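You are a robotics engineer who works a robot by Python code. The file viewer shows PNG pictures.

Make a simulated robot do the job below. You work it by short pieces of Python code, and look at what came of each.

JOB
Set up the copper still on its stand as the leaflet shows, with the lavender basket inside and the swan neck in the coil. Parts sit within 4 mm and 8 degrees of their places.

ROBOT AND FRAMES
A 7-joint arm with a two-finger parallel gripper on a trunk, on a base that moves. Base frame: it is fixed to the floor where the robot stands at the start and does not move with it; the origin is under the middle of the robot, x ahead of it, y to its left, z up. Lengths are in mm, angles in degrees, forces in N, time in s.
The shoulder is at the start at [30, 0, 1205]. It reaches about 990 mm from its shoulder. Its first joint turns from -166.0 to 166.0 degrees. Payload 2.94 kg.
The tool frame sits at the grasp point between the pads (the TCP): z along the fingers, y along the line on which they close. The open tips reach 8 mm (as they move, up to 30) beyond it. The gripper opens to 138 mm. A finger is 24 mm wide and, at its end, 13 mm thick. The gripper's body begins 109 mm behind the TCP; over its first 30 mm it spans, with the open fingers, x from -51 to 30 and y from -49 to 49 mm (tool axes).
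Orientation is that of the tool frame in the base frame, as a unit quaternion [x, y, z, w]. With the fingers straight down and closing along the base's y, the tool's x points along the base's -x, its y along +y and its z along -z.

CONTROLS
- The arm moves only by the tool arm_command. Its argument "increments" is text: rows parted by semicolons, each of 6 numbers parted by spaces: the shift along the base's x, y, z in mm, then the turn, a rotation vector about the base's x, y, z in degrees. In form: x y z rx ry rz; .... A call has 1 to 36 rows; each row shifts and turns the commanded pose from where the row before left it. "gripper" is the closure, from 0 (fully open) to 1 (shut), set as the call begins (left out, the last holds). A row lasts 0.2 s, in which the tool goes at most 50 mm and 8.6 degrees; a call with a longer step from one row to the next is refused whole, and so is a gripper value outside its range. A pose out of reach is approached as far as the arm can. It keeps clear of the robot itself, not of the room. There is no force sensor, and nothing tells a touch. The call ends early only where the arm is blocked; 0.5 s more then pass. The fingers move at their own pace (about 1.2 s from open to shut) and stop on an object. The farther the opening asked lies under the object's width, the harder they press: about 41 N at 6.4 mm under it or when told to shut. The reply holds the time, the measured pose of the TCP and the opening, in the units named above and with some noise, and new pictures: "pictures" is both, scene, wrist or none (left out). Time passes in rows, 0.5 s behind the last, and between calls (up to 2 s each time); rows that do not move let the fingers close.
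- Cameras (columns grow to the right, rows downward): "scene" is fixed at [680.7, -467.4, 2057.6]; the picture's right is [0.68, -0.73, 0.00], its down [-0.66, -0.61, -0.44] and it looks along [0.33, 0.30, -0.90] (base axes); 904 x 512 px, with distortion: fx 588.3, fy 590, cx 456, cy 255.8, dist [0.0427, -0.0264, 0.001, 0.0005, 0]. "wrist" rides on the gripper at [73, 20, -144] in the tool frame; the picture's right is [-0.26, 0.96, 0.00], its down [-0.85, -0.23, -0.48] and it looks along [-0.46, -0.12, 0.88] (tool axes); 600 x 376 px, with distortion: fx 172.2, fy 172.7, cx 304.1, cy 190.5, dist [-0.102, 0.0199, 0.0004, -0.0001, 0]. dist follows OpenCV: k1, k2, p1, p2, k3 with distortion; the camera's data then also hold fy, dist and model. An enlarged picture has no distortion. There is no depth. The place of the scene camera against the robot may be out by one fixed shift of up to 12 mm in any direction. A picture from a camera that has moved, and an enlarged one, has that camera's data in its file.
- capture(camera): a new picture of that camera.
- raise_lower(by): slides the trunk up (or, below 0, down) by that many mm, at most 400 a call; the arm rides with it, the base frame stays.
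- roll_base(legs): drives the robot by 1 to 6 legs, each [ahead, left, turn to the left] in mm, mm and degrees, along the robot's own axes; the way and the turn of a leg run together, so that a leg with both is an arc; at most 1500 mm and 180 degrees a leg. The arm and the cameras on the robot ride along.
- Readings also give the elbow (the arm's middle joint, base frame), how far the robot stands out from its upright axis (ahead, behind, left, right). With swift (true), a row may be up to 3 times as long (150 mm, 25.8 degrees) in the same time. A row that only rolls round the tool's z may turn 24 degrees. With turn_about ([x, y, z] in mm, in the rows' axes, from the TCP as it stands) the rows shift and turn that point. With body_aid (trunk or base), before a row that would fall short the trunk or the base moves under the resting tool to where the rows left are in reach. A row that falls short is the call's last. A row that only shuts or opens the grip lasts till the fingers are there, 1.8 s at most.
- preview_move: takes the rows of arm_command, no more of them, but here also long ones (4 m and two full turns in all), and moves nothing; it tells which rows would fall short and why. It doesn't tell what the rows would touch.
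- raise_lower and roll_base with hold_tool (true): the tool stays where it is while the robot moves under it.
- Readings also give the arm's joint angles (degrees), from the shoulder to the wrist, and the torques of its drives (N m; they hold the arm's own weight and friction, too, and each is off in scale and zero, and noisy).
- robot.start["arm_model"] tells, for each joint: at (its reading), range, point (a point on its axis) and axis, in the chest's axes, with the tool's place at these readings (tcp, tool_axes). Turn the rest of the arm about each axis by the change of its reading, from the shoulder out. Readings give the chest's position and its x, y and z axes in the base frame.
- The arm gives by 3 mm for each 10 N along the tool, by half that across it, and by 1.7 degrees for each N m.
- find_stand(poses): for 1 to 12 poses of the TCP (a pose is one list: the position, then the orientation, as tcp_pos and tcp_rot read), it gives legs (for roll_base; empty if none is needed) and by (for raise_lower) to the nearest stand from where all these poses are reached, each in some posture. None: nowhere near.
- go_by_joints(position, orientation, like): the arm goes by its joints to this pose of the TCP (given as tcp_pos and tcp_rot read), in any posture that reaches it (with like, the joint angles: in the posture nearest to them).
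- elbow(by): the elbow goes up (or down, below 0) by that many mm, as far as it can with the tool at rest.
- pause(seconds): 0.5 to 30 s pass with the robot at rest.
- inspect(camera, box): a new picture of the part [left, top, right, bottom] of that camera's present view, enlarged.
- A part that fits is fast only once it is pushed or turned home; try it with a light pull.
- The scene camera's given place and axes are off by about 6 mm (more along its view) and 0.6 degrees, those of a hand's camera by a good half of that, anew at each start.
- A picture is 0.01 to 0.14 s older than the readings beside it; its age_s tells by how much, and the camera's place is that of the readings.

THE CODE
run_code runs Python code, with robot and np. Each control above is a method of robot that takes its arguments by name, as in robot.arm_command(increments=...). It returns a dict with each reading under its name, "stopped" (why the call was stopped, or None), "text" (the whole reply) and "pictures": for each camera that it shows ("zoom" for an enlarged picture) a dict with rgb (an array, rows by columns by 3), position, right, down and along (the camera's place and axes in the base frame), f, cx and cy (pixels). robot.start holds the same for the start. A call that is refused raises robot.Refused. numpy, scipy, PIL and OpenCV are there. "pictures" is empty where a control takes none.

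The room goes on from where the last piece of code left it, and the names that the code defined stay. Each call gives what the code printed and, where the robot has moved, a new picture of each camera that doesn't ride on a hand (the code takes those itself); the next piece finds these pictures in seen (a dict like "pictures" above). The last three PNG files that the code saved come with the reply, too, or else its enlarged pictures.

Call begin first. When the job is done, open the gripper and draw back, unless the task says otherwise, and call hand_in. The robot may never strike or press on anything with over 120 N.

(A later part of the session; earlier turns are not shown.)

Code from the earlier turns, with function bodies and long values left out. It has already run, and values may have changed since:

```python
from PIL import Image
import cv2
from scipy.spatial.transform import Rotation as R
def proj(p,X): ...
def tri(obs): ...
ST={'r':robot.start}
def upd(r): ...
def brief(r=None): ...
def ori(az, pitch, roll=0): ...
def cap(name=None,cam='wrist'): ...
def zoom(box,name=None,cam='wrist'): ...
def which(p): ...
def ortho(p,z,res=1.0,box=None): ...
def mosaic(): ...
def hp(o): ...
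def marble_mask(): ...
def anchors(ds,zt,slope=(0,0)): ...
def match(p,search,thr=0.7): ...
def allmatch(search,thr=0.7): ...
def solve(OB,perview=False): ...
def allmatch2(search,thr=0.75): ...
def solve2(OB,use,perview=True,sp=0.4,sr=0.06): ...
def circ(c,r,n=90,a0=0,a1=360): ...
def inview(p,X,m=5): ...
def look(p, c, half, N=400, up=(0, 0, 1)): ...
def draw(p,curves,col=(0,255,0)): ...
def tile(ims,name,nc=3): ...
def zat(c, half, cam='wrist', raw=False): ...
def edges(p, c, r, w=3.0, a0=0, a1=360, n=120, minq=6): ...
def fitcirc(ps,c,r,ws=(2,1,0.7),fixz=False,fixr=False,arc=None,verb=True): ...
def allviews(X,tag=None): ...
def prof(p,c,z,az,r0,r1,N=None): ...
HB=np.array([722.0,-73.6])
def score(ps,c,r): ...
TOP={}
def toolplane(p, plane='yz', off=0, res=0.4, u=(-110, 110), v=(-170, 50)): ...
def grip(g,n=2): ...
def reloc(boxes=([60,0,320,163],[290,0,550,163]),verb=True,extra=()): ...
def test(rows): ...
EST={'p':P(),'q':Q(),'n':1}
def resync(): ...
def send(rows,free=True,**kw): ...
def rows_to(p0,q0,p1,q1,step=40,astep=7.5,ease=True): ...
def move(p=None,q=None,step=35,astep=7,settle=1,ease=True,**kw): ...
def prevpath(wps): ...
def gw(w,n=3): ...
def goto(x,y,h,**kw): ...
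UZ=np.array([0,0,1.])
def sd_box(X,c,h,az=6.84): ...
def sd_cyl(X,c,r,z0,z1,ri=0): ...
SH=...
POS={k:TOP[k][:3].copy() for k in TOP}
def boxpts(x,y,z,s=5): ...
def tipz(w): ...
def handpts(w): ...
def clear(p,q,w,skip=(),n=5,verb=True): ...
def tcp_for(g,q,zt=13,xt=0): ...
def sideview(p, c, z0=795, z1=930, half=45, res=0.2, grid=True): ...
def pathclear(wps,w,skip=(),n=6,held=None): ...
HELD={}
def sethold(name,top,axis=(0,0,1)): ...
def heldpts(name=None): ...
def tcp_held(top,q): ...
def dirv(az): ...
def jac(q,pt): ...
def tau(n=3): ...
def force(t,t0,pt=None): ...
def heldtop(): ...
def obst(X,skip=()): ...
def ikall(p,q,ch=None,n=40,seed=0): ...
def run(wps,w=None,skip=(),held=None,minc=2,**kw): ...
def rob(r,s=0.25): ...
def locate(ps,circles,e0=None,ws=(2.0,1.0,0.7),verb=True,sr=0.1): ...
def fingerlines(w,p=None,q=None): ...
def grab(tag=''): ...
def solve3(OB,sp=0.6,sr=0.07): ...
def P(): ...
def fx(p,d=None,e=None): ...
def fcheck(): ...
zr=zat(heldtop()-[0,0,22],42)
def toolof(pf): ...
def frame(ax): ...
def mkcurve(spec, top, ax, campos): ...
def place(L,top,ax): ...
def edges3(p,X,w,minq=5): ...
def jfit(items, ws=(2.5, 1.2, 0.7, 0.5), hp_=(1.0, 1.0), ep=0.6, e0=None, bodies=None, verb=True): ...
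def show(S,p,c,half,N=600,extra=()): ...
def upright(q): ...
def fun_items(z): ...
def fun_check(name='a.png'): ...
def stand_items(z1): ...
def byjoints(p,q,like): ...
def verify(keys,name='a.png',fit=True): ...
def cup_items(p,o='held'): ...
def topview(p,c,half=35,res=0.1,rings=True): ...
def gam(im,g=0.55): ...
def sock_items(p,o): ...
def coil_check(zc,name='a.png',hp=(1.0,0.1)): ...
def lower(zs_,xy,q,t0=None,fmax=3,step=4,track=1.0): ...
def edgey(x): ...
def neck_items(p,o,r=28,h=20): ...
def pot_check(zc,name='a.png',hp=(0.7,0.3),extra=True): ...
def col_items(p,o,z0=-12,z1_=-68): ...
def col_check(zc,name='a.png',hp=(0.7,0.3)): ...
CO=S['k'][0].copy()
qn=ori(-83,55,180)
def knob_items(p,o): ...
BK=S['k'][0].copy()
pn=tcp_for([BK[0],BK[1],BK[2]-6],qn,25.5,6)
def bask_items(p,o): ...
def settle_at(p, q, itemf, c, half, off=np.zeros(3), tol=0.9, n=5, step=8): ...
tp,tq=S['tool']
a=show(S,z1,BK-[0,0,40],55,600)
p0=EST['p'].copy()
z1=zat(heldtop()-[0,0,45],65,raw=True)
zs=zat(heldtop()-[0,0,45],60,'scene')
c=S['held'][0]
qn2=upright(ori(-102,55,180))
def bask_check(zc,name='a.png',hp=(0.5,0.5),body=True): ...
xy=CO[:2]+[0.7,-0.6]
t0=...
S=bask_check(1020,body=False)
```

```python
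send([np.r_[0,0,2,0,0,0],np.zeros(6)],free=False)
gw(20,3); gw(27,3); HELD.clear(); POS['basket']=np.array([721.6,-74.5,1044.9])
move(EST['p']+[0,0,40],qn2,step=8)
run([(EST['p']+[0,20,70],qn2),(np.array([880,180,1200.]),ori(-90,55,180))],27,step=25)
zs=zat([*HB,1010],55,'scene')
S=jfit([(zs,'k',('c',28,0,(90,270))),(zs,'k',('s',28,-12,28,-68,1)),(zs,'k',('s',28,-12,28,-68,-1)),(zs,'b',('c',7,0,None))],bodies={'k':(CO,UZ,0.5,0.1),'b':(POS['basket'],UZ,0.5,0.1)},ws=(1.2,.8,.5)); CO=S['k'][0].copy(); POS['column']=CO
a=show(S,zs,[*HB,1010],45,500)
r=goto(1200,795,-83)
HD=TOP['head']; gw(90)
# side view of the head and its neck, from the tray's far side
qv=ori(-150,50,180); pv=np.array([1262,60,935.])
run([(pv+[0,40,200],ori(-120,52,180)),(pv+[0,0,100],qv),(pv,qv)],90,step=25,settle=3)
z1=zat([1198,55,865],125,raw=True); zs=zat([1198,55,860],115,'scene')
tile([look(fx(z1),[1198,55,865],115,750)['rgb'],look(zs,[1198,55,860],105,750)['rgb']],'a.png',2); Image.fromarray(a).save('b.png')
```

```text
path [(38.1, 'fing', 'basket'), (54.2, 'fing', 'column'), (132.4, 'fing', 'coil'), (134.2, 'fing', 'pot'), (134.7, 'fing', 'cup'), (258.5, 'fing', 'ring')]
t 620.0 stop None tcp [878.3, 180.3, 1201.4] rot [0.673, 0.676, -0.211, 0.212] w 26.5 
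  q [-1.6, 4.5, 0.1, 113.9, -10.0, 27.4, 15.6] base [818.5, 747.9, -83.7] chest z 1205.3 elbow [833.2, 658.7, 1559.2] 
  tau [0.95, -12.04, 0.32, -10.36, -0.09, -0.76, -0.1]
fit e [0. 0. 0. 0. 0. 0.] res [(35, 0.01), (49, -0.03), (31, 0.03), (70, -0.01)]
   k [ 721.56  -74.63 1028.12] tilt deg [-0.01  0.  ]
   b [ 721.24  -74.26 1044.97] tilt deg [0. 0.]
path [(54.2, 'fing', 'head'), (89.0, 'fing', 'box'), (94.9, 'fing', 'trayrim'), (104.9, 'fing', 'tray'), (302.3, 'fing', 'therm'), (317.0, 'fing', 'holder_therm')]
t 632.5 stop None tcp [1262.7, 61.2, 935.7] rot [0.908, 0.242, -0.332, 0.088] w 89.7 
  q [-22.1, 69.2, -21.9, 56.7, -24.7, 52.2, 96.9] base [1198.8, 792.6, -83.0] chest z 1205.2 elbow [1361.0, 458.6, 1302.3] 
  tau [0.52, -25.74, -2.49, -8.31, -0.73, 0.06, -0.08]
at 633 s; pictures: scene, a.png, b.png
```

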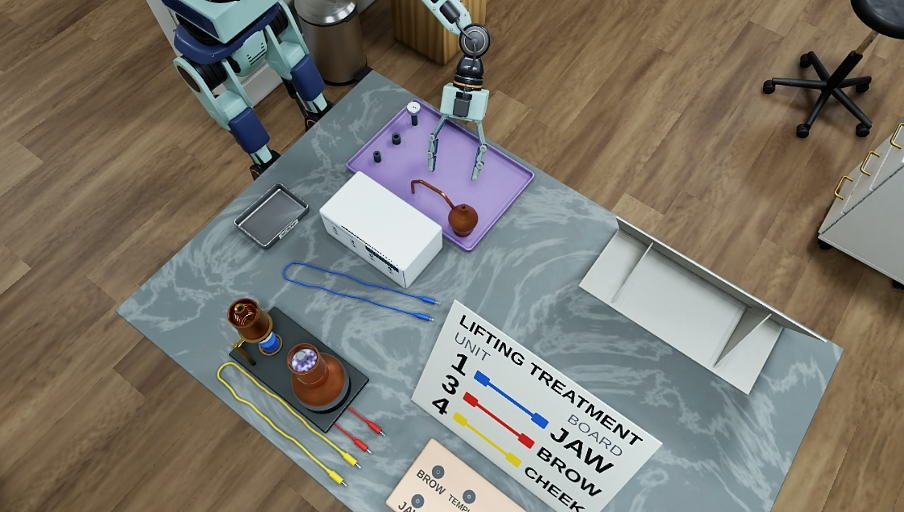

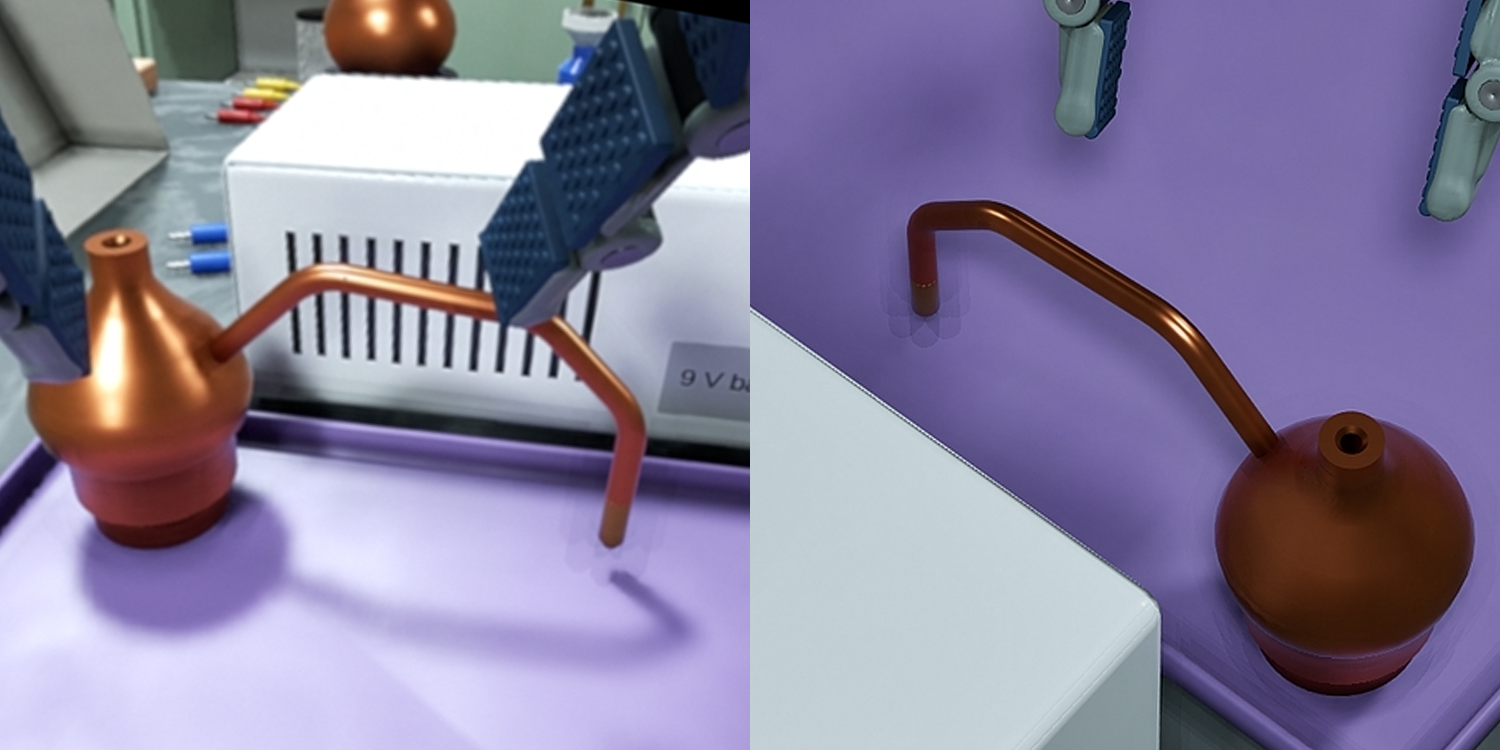

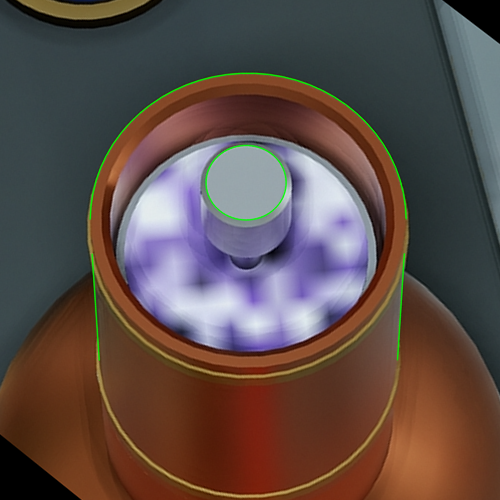

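```python
S=jfit([(z1,'k',('c',9,0,None)),(zs,'k',('c',9,0,None))],bodies={'k':(HD[:3],UZ,0.5,0.05)},ws=(2,1.2,.6,.5),ep=1.0); HD=S['k'][0].copy()
cw=S['cams'][id(z1)]; la=look(fx(z1),[1198,55,865],115,750); la['position']=cw['position']; lb=look(zs,[1198,55,860],105,750)
NK=[]
for a_,b_ in [((222,347),(517,446)),((320,274),(425,318)),((545,313),(242,213)),((630,415),(170,219)),((616,508),(176,283)),((611,541),(177,308))]:
    X,e_=tri([(la,a_),(lb,b_)]); NK.append(X); print(X,np.round(e_,2),'rel r %.1f az %.2f z %.1f'%(np.hypot(*(X-HD)[:2]),np.degrees(np.arctan2(*(X-HD)[1::-1])),X[2]-HD[2]))
def planeview(p,c,az,u=(-45,170),z=(795,915),res=0.16):
    us,zz=np.meshgrid(np.arange(u[0],u[1],res),np.arange(z[1],z[0],-res));dd=dirv(az)
    X=np.stack([c[0]+us*dd[0],c[1]+us*dd[1],zz],-1).reshape(-1,3);uv=proj(p,X).reshape(us.shape+(2,)).astype(np.float32)
    im=cv2.remap(np.asarray(p['rgb']),uv[...,0],uv[...,1],cv2.INTER_CUBIC);ov=im.copy()
    for a in range(-100,301,10): cv2.line(ov,(int((a-u[0])/res),0),(int((a-u[0])/res),im.shape[0]),(255,0,0) if a%50==0 else (255,255,255),1)
    for b in range(700,1400,10): cv2.line(ov,(0,int((z[1]-b)/res)),(im.shape[1],int((z[1]-b)/res)),(255,255,0) if b%50==0 else (255,255,255),1)
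    return cv2.addWeighted(im,.7,ov,.3,0)
Image.fromarray(planeview(cw,HD,96.8)).save('a.png')
ims=[]
for p in [fx(zr[k]) for k in []]: pass
zh=zat(HD-[0,0,50],62,raw=True)
ex=[circ(HD,9),circ(HD-[0,0,10],9),circ(HD-[0,0,52],36),circ(HD-[0,0,72],28),circ(HD-[0,0,88],28),circ(HD-[0,0,102],23.5)]
tile([draw(look(fx(zh,e=S['e']),HD-[0,0,50],58,650),ex),gam(draw(look(zs,HD-[0,0,50],58,650),ex),.7)],'b.png',2)
```

```text
fit e [-0.34 -0.17  0.6  -0.    0.01 -0.  ] res [(70, 0.16), (71, -0.01)]
   k [1207.48  -21.6   904.16] tilt deg [0. 0.]
[1204.46    6.77  871.  ] [0.68 0.68] rel r 28.5 az 96.08 z -33.2
[1203.13   40.47  900.08] [0.11 0.11] rel r 62.2 az 94.01 z -4.1
[1194.68  103.62  892.91] [0.29 0.29] rel r 125.9 az 95.83 z -11.3
[1192.29  131.49  862.28] [0.46 0.46] rel r 153.8 az 95.67 z -41.9
[1193.24  132.35  827.26] [0.11 0.11] rel r 154.6 az 95.29 z -76.9
[1193.27  132.8   813.31] [0.23 0.23] rel r 155.0 az 95.26 z -90.9
at 633 s; pictures: a.png, b.png
```

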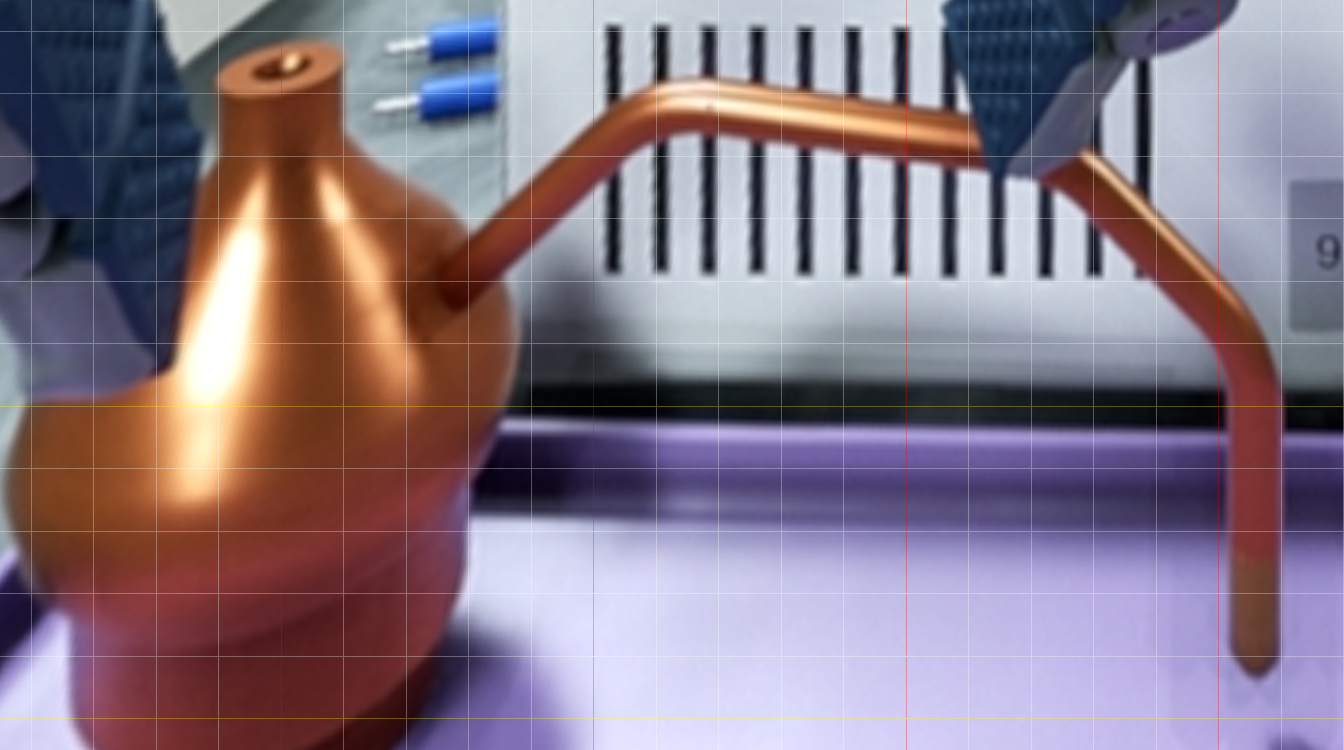

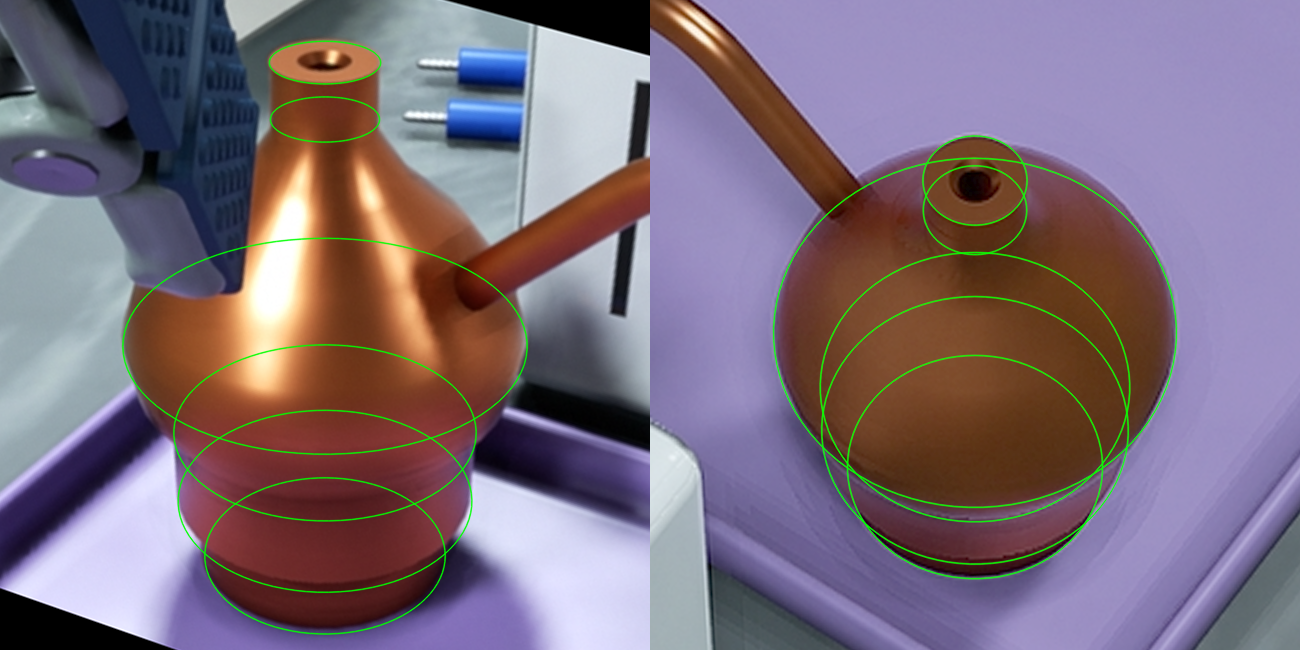

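```python
NAZ=95.28
def neckpts(top,az,ax=UZ):
    prof_=np.array([(28,-33),(55,-9),(63,-4.5),(72,-4.5),(122,-11),(130,-15),(152,-39),(155,-48),(155,-93.5)]);t=np.r_[0,np.cumsum(np.linalg.norm(np.diff(prof_,axis=0),axis=1))];tt=np.linspace(0,t[-1],50)
    rr,zz=np.interp(tt,t,prof_[:,0]),np.interp(tt,t,prof_[:,1]);dd=dirv(az);dd=dd-ax*(dd@ax);dd/=np.linalg.norm(dd)
    return top+rr[:,None]*dd+zz[:,None]*ax
ST['neck']=neckpts(HD,NAZ); POS['head']=HD.copy(); SH['head']=[(9,0,-10),(13,-10,-15),(19,-15,-22),(28,-22,-32),(36,-32,-68),(28,-68,-86),(23.5,-86,-101)]
qh=ori(-122,52,180); ph=tcp_for(HD-[0,0,4],qh,26.3,8.0)
cz=(qh.apply([12.5,9,tipz(18)])+ph-HD); print('lowest corner',cz)
gw(32)
run([(EST['p']+[0,0,50],EST['q']),(ph+[0,0,60],qh),(ph+[0,0,20],qh)],32,step=18,settle=2)
pathclear([(ph,qh)],32)
def head_items(p,o): return [(p,o,('c',9,0,None)),(p,o,('s',9,-1.5,9,-8,1)),(p,o,('s',9,-1.5,9,-8,-1)),(p,o,('s',36,-50,36,-54,1)),(p,o,('s',36,-50,36,-54,-1))]
S,z1=settle_at(ph,qh,lambda z:head_items(z,tuple(HD)),HD-[0,0,45],70,off=[0,0,0.8],tol=0.75,n=7)
tp,tq=S['tool']; a=show(S,z1,HD-[0,0,40],58,600); Image.fromarray(a).save('a.png')
```

```text
lowest corner [ 8.6  -3.23 -8.98]
path [(12.6, 'fing', 'head'), (34.9, 'fing', 'neck'), (44.4, 'fing', 'box'), (99.3, 'fing', 'trayrim')]
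t 638.8 stop None tcp [1213.9, -13.3, 947.4] rot [0.827, 0.458, -0.286, 0.159] w 32.3 
  q [-8.6, 64.7, -13.4, 60.6, -28.1, 30.1, 66.3] base [1198.8, 792.6, -83.0] chest z 1205.2 elbow [1285.8, 436.6, 1326.0] 
  tau [0.7, -26.23, -1.4, -9.06, -0.42, -0.38, -0.14]
path [(3.1, 'fing', 'head'), (27.2, 'fing', 'neck'), (37.6, 'fing', 'box'), (81.6, 'fing', 'trayrim')]
off [0.  0.  0.8] err [0.41 0.19 0.61]
at 640 s; pictures: scene, a.png
```

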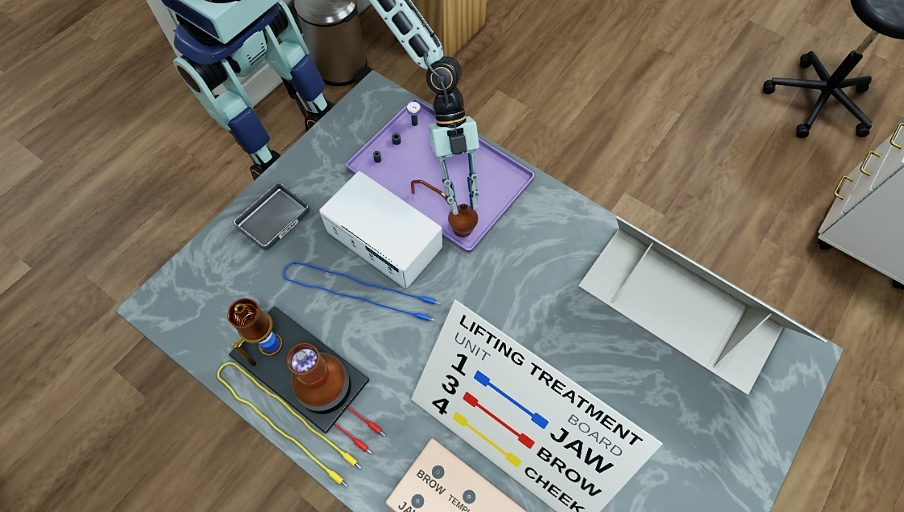

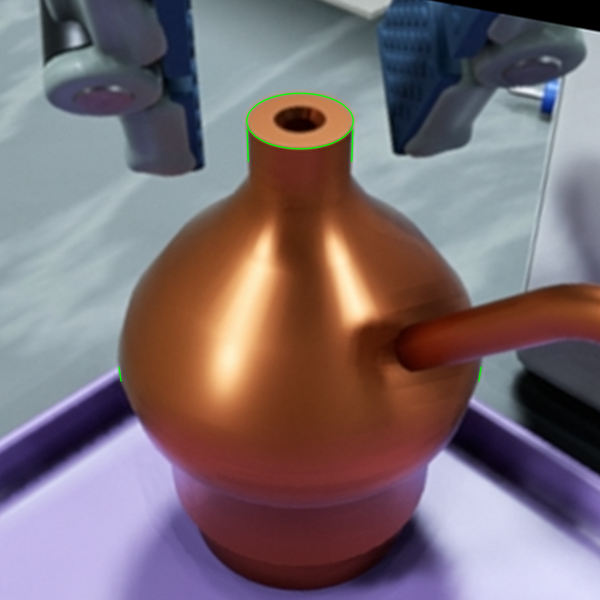

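```python
S,z1=settle_at(ph-[0,0,1.3],qh,lambda z:head_items(z,tuple(HD)),HD-[0,0,45],70,off=[0,0,0.4],tol=0.8,n=8)
tp,tq=S['tool']
za=zoom([140,20,420,196])
gw(22,2); t0=tau(); gw(0,5); print(ST['r']['width'],force(tau(),t0))
HELD.update(name='head',top=tq.inv().apply(HD-tp),ax=tq.inv().apply(UZ),nd=tq.inv().apply(dirv(NAZ))); print(HELD)
zb=zoom([140,20,420,196])
p0=EST['p'].copy(); move(p0+[0,0,6],qh,step=2,ease=False,free=False,settle=2); print(force(tau(),t0),ST['r']['width'])
zc=zoom([140,20,420,196]); upd(robot.pause(seconds=8)); zd=zoom([140,20,420,196])
def heldcurves(pf):
    tp,tq=toolof(pf);top=tp+tq.apply(HELD['top']);ax=tq.apply(HELD['ax']);nd=tq.apply(HELD['nd']);az=np.degrees(np.arctan2(nd[1],nd[0]))
    return [neckpts(top,az,ax)]+[place(mkcurve(('c',r_,z,None),top,ax,pf['position']),top,ax) for r_,z in [(9,0),(28,-86),(23.5,-101)]]
tile([cv2.resize(draw(fx(z),heldcurves(fx(z))),None,fx=1.2,fy=1.2)[::-1,::-1] for z in (za,zb,zc,zd)],'a.png',2)
```

```text
off [0.  0.  0.4] err [-0.5  -0.8  -0.24]
off [0.25 0.4  0.52] err [ 0.16 -0.48  0.16]
17.9 [-0.29  0.07  0.03]
{'name': 'head', 'top': array([ 5.08, -0.4 , 22.06]), 'ax': array([-0.62,  0.  , -0.79]), 'nd': array([ 0.63, -0.61, -0.49])}
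[-0.15 -0.21 -1.98] 17.9
at 658 s; pictures: scene, a.png
```

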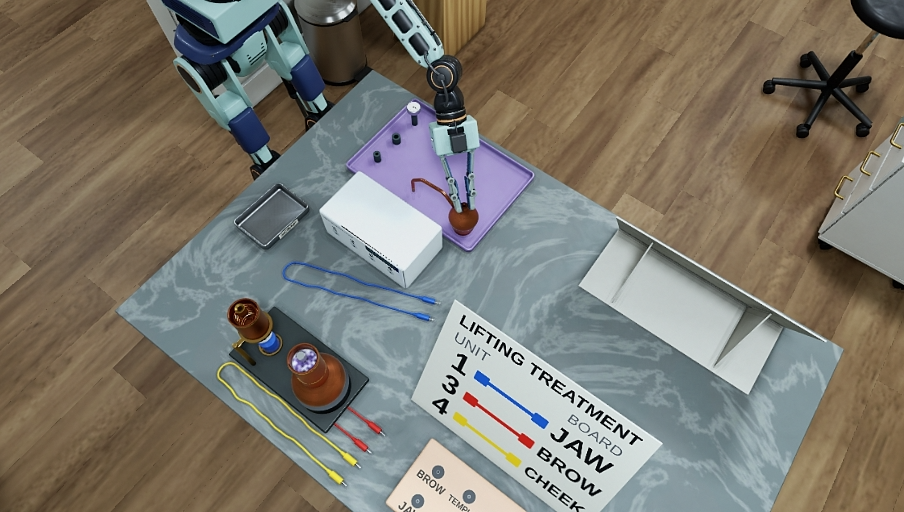

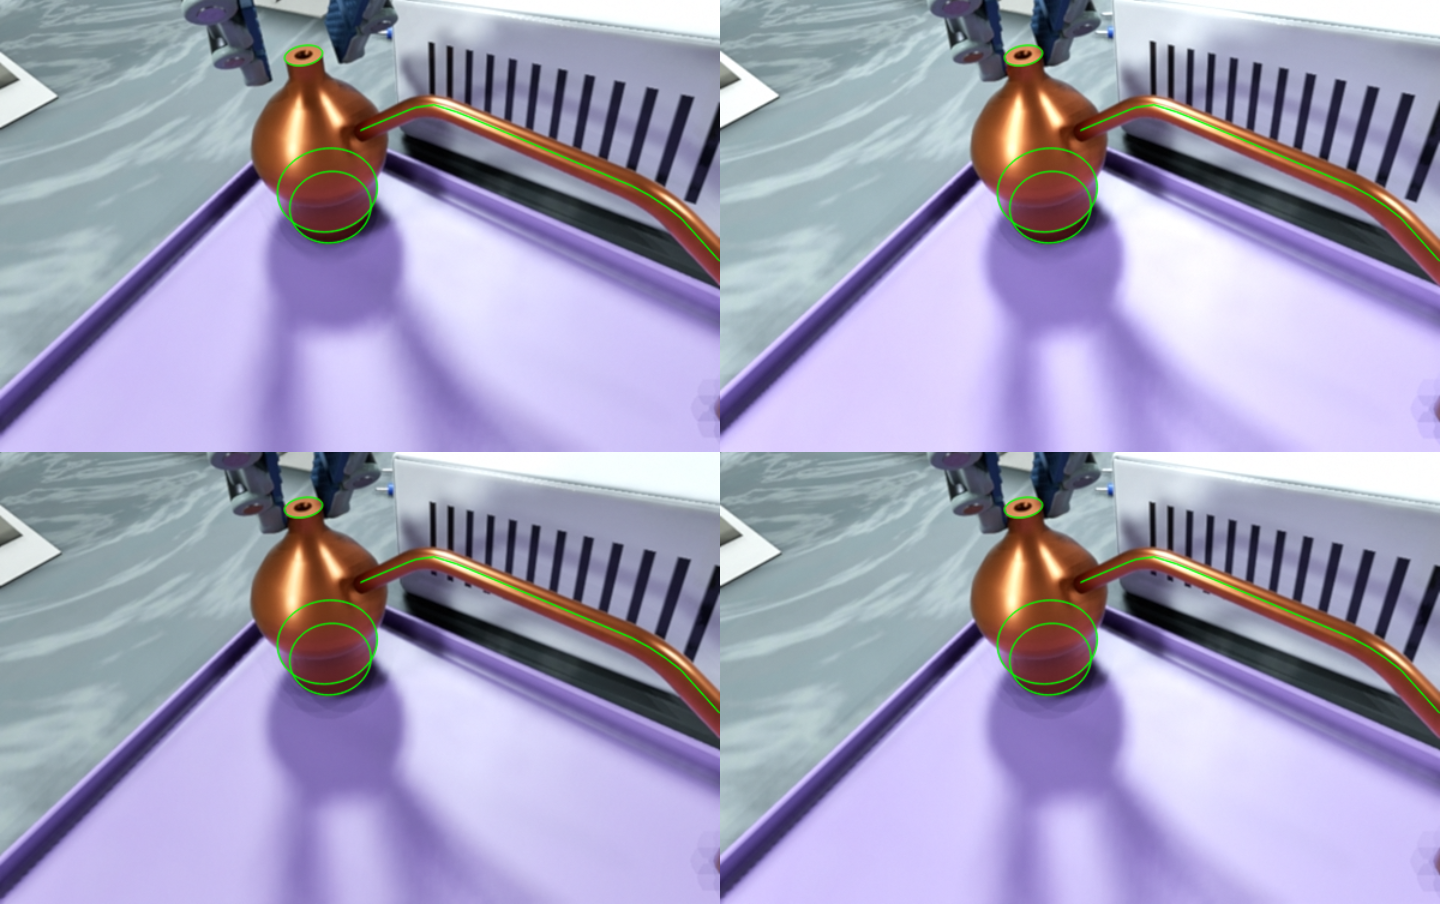

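```python
def headpts():
    nd=HELD['nd'];ax=HELD['ax'];pr=neckpts(np.zeros(3),0);return np.vstack([heldpts(),HELD['top']+pr[:,:1]*nd+pr[:,2:]*ax])
run([(p0+[0,0,40],qh),(p0+[10,20,200],qh),(np.array([1280,170,1200.]),qh)],18,['head','neck'],headpts(),step=14)
r=goto(850,746,-83); brief()
KO=POS['coil']; TAZ=np.degrees(np.arctan2(*(KO-CO)[1::-1])); print(TAZ,np.hypot(*(KO-CO)[:2]))
def headq():
    a=HELD['ax'];n=HELD['nd']-a*(HELD['nd']@a);n/=np.linalg.norm(n)
    return R.from_matrix(np.stack([dirv(TAZ),np.cross(UZ,dirv(TAZ)),UZ],1)@np.stack([n,np.cross(a,n),a],0))
qh2=headq(); print((qh2*qh.inv()).as_rotvec(degrees=True))
run([(tcp_held([800,-20,1178],qh2),qh2),(tcp_held([*CO[:2],1172],qh2),qh2),(tcp_held([*CO[:2],1152],qh2),qh2)],18,['head','neck'],headpts(),step=12,settle=3)
zs=zat([712,0,1090],130,'scene'); zf=cap()
cv_=heldcurves(fx(zf))
Image.fromarray(draw(look(zs,[712,0,1090],110,900),cv_+[circ(CO,28),circ(KO,9.5)])).save('a.png')
Image.fromarray(cv2.resize(draw(fx(zf),cv_+[circ(CO,28),circ(KO,9.5)]),None,fx=2,fy=2)[::-1,::-1]).save('b.png')
```

```text
path [(6.3, 'held', 'trayrim'), (12.2, 'held', 'tray'), (16.5, 'held', 'table'), (35.8, 'held', 'box'), (46.6, 'fing', 'box'), (93.1, 'fing', 'trayrim')]
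t 665.9 stop None tcp [1281.1, 169.1, 1200.6] rot [0.828, 0.457, -0.285, 0.157] w 17.9 
  q [-24.1, 20.0, -13.8, 95.5, -35.1, 45.2, 72.1] base [1198.8, 792.6, -83.0] chest z 1204.0 elbow [1272.5, 628.0, 1532.6] 
  tau [0.89, -17.94, -0.68, -11.09, -0.72, -0.34, -0.11]
t 670.2 stop None tcp [915.8, 122.1, 1200.6] rot [0.829, 0.455, -0.285, 0.158] w 17.9 
  q [-24.1, 20.0, -13.8, 95.5, -35.1, 45.2, 72.1] base [841.6, 748.8, -83.7] chest z 1203.4 elbow [910.9, 581.3, 1530.9] 
  tau [0.55, -17.49, -0.63, -10.68, -0.8, -0.39, -0.1]
96.65865495611942 156.41271591505534
[-0.   -0.02  1.39]
path [(16.5, 'held', 'basket'), (22.9, 'held', 'column'), (25.4, 'held', 'coil'), (48.3, 'held', 'cup'), (97.0, 'fing', 'basket'), (103.0, 'held', 'pot')]
t 678.0 stop None tcp [726.2, -65.8, 1174.0] rot [0.822, 0.469, -0.282, 0.159] w 17.9 
  q [6.5, 48.4, -5.7, 52.2, -17.7, 46.8, 36.6] base [841.5, 748.8, -83.7] chest z 1204.2 elbow [837.2, 430.1, 1419.1] 
  tau [0.72, -25.98, -0.54, -11.81, -0.54, -0.91, -0.09]
at 678 s; pictures: scene, a.png, b.png
```

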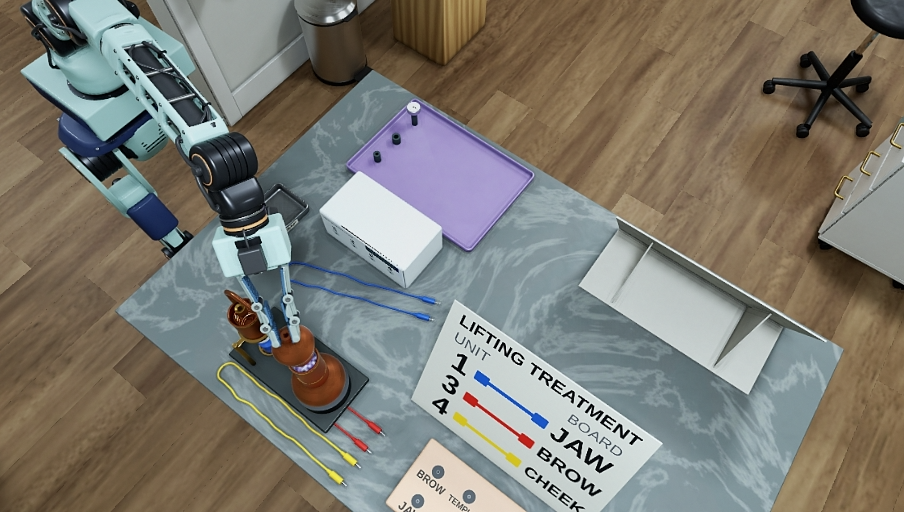

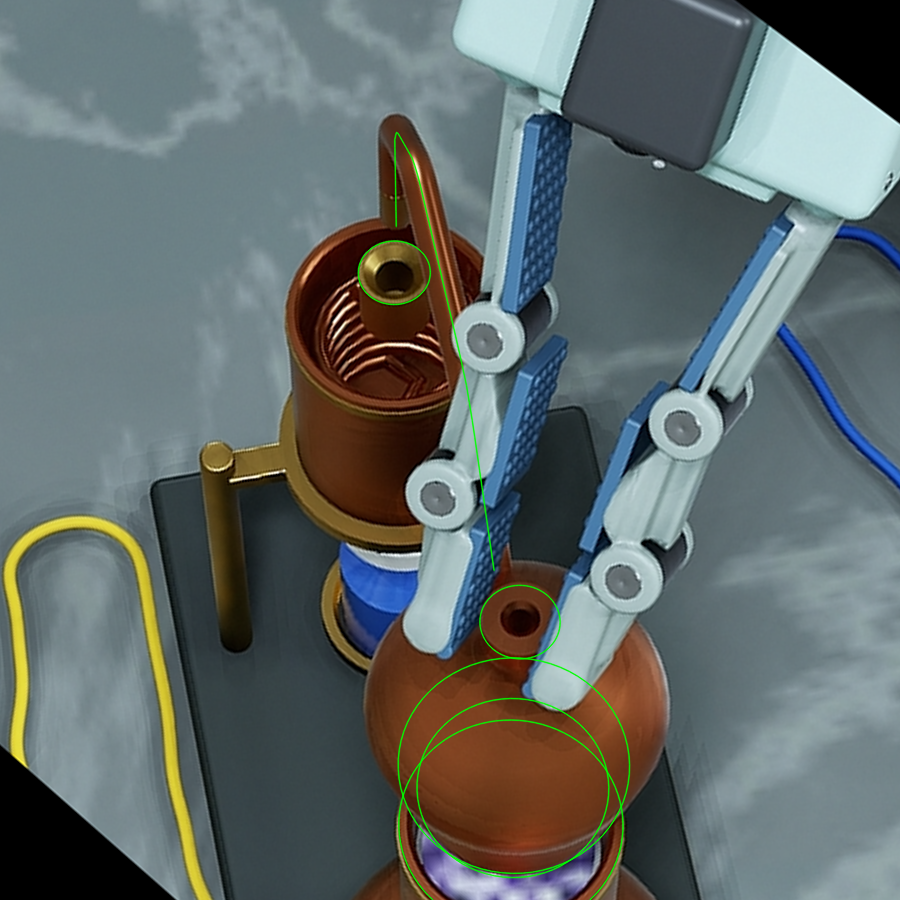

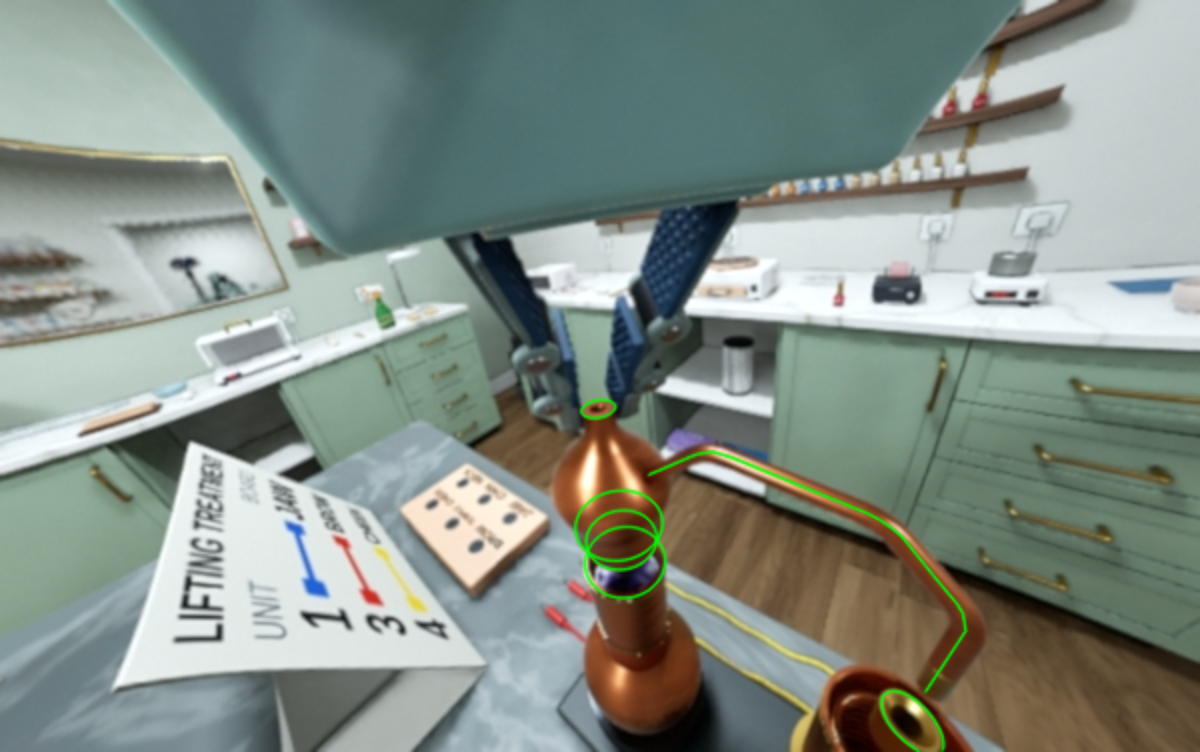

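```python
t0=lower([1146,1140,1135],CO,qh2,fmax=2.0)
def head_check(name='a.png',foot=True):
    ht=heldtop(); tip=ht+155*dirv(TAZ)-[0,0,93.5]
    z1=zat([*CO[:2],ht[2]-65],85,raw=True); zs=zat([*CO[:2],ht[2]-60],62,'scene')
    z2=zat(tip+[0,0,15],40,raw=True); zs2=zat(tip+[0,0,15],45,'scene')
    it=head_items(z1,'held')+[(z1,'held',('s',28,-72,28,-84,1)),(z1,'held',('s',28,-72,28,-84,-1)),(zs,'held',('c',9,0,(120,240))),(zs,'held',('s',36,-50,36,-54,1)),(zs,'held',('s',36,-50,36,-54,-1))]
    if foot: it+=[(z1,'held',('c',23.5,-101,(-50,50))),(z1,'held',('c',28,-86,(-60,60))),(zs,'held',('c',28,-86,(-35,35)))]
    it+=[(z1,tuple(CO),('s',28,-12,28,-50,1)),(z1,tuple(CO),('s',28,-12,28,-50,-1)),(z2,tuple(KO),('c',9.5,0,(-110,110)))]
    for p in (z2,zs2): it+=[(p,'tip',('s',4,22,4,40,1)),(p,'tip',('s',4,22,4,40,-1))]
    S=jfit(it,ws=(2,1,.6,.5),hp_=(0.5,0.4),ep=1.0,bodies={'tip':(tip,UZ,2,0.3)}); c,a_=S['held']
    print('foot - column',(c-101*a_)-CO,' tip - socket',(S['tip'][0]-KO)[:2])
    tile([show(S,z1,[*CO[:2],ht[2]-65],72,520,[circ(CO,28)]),show(S,zs,[*CO[:2],ht[2]-60],50,520,[circ(CO,28)]),show(S,z2,tip+[0,0,15],32,520),show(S,zs2,tip+[0,0,15],32,520,[circ(KO,9.5)])],name,2); return S
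S=head_check()
```

```text
z 1146 top read [ 721.33  -74.16 1146.  ] F [-0.23 -0.25 -0.13] w 17.9
z 1140 top read [ 720.53  -74.66 1138.9 ] F [0.1  0.3  0.23] w 17.9
z 1135 top read [ 723.13  -74.96 1132.9 ] F [-0.05 -0.13  0.  ] w 17.9
fit e [-0.56  0.1  -1.28  0.01  0.01  0.01] res [(66, 0.0), (4, 0.0), (3, -0.54), (1, 0.56), (4, -0.58), (4, 0.1), (5, -0.02), (22, 0.04), (3, 0.16), (6, 0.05), (19, 0.13), (15, -0.0), (6, 0.33), (37, 0.3), (33, -0.11), (42, 0.01), (18, 0.16), (18, -0.14), (5, 0.35), (18, -0.06)]
   held [ 722.36  -74.37 1133.95] tilt deg [-0.11 -0.38]
   tip [ 704.47   80.12 1039.4 ] tilt deg [-0.02  0.01]
   in hand [ 5.22 -0.15 21.73] [-0.62 -0.   -0.79] | tool [ 727.23  -66.55 1154.31] EST [ 726.77  -66.6  1155.51]
foot - column [0.99 0.93 4.83]  tip - socket [ 1.05 -0.6 ]
at 683 s; pictures: scene, a.png
```

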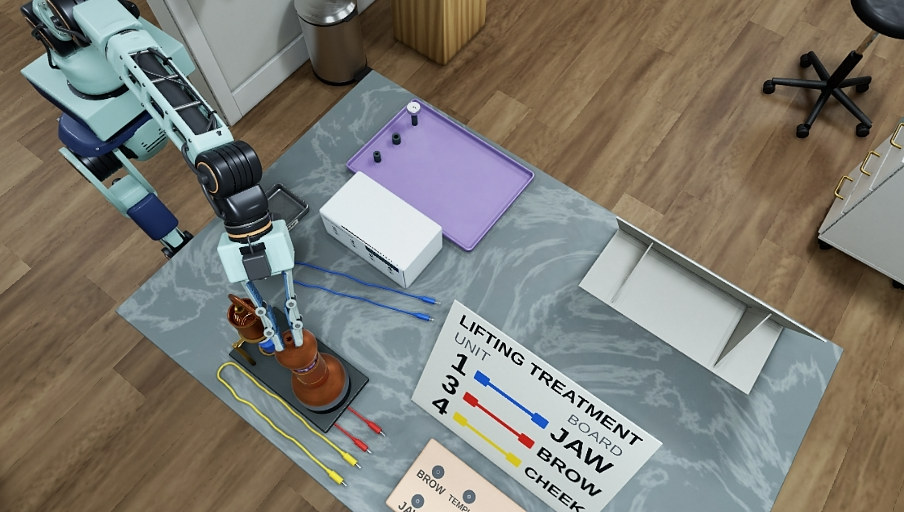

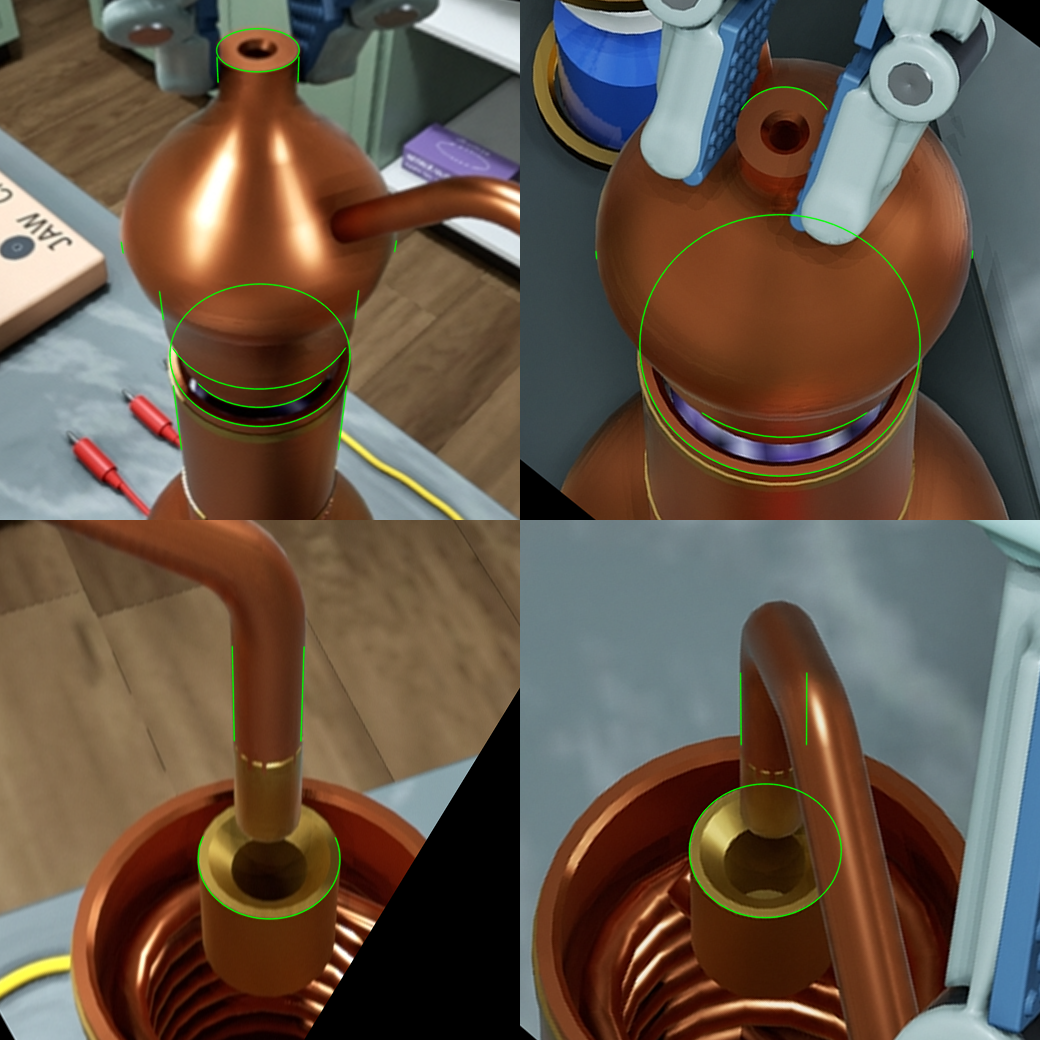

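```python
xy=CO[:2]+[-0.5,-0.3]
t0=lower([1131.5,1129,1126.5,1124,1121.5,1119,1117,1115.5,1114,1112.6,1111.2],xy,qh2,fmax=2.8)
S=head_check(foot=False)
```

```text
z 1131.5 top read [ 722.23  -74.56 1131.1 ] F [ 0.04  0.16 -0.06] w 17.9
z 1129 top read [ 722.51  -74.31 1127.42] F [0.03 0.17 0.4 ] w 17.9
z 1126.5 top read [ 721.21  -74.71 1126.12] F [-0.06 -0.25 -0.28] w 17.9
z 1124 top read [ 721.3   -73.67 1123.35] F [-0.04 -0.16  0.01] w 17.9
z 1121.5 top read [ 721.1   -75.17 1120.75] F [0.02 0.13 0.23] w 17.9
z 1119 top read [ 721.67  -74.63 1118.74] F [ 0.11  0.05 -0.32] w 17.9
z 1117 top read [ 721.61  -75.11 1116.12] F [ 0.1  0.3 -0. ] w 17.9
z 1115.5 top read [ 720.4   -74.07 1114.85] F [-0.12 -0.4  -0.01] w 17.9
z 1114 top read [ 720.3   -74.17 1114.35] F [0.06 0.5  2.51] w 17.9
z 1112.6 top read [ 721.26  -73.9  1114.91] F [0.2  0.49 5.64] w 17.9
touch
fit e [ 0.31  1.46 -1.08  0.04  0.   -0.  ] res [(67, 0.0), (5, 0.0), (1, -0.44), (2, 0.49), (4, -0.64), (4, -0.04), (4, 0.39), (22, 0.03), (6, 0.1), (6, -0.06), (38, 0.13), (36, -0.14), (43, -0.0), (18, 0.12), (17, -0.24), (4, 0.27), (17, -0.08)]
   held [ 721.42  -73.2  1114.64] tilt deg [0.12 0.45]
   tip [ 703.47   80.73 1021.41] tilt deg [0.03 0.  ]
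   in hand [ 5.2  -0.18 21.76] [-0.61 -0.   -0.79] | tool [ 726.36  -65.17 1134.94] EST [ 726.27  -66.9  1133.11]
foot - column [ -0.35   0.64 -14.47]  tip - socket [0.05 0.  ]
at 695 s; pictures: scene, a.png
```

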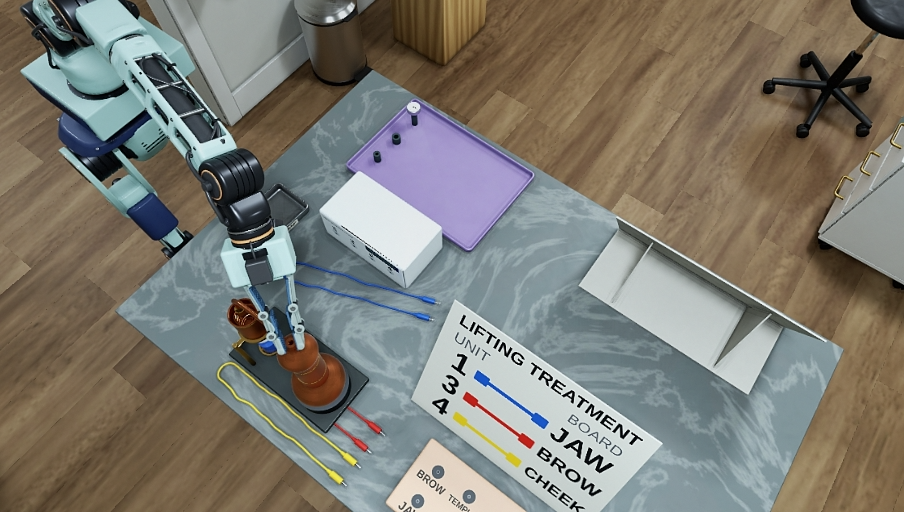

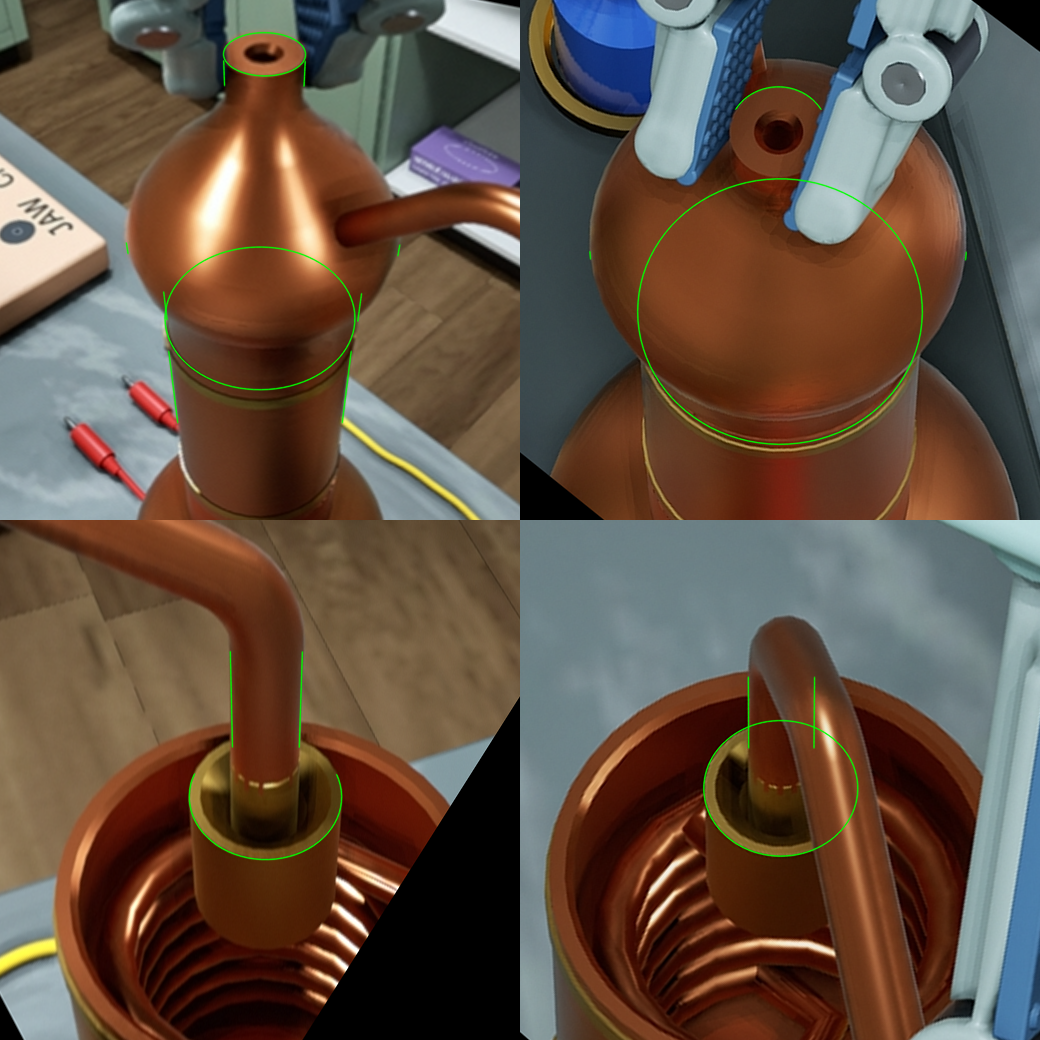

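```python
send([np.r_[0,0,1.3,0,0,0],np.zeros(6)],free=False)
gw(22,3); gw(32,3); HELD.clear(); POS['head']=np.array([721.4,-73.8,1114.5]); ST['neck']=neckpts(POS['head'],TAZ)
move(EST['p']+[0,0,25],qh2,step=6)
run([(EST['p']+[30,50,30],qh2),(np.array([930,180,1230.]),ori(-100,52,180))],32,step=20)
zs=zat([*HB,1085],50,'scene'); zk=zat(KO,45,'scene')
S=jfit([(zs,'k',('c',9,0,None)),(zs,'k',('s',36,-50,36,-54,1)),(zs,'k',('s',36,-50,36,-54,-1)),(zk,'c',('c',9.5,0,(-70,70)))],bodies={'k':(POS['head'],UZ,0.5,0.1),'c':(KO,UZ,0.5,0.1)},ws=(1.2,.8,.5)); HT=S['k'][0].copy(); POS['head']=HT
for az in (0,180,90,270): print(az,prof(zs,HT,HT[2],az,0,11))
a=show(S,zs,[*HB,1085],42,500); b=show(S,zk,KO,40,500)
TH=TOP['therm']; zt_=zat(TH[:3]-[0,0,15],40,'scene')
o=topview(zt_,TH[:3],25,0.1,rings=False)
tile([a,b,o],'a.png',3)
```

```text
path [(20.7, 'fing', 'head'), (36.1, 'fing', 'neck'), (88.8, 'fing', 'basket'), (104.9, 'fing', 'column'), (149.9, 'fing', 'coil'), (168.6, 'fing', 'cup')]
t 704.9 stop None tcp [930.9, 182.5, 1230.8] rot [0.724, 0.607, -0.249, 0.211] w 32.1 
  q [-15.8, 3.9, -5.2, 111.1, -29.6, 33.7, 47.5] base [841.5, 748.8, -83.7] chest z 1203.8 elbow [858.0, 664.6, 1561.9] 
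  tau [1.05, -12.74, -0.07, -10.01, -0.32, -0.71, -0.12]
fit e [0. 0. 0. 0. 0. 0.] res [(72, -0.02), (6, 0.05), (6, -0.04), (21, 0.0)]
   k [ 721.09  -74.14 1114.32] tilt deg [-0. -0.]
   c [ 703.45   80.74 1033.07] tilt deg [ 0. -0.]
0 [(1.25, 7), (2.75, 64), (4.5, 65), (9.0, -25), (9.75, -9)]
180 [(1.0, 5), (2.25, 11), (3.0, 151), (3.5, -43), (4.5, 34), (9.0, -49), (10.0, -10)]
90 [(0.5, 13), (2.25, 127), (3.0, -5), (4.5, 13), (8.25, 4), (9.0, -73)]
270 [(3.5, 64), (4.5, 98), (9.0, -58)]
at 705 s; pictures: scene, a.png
```

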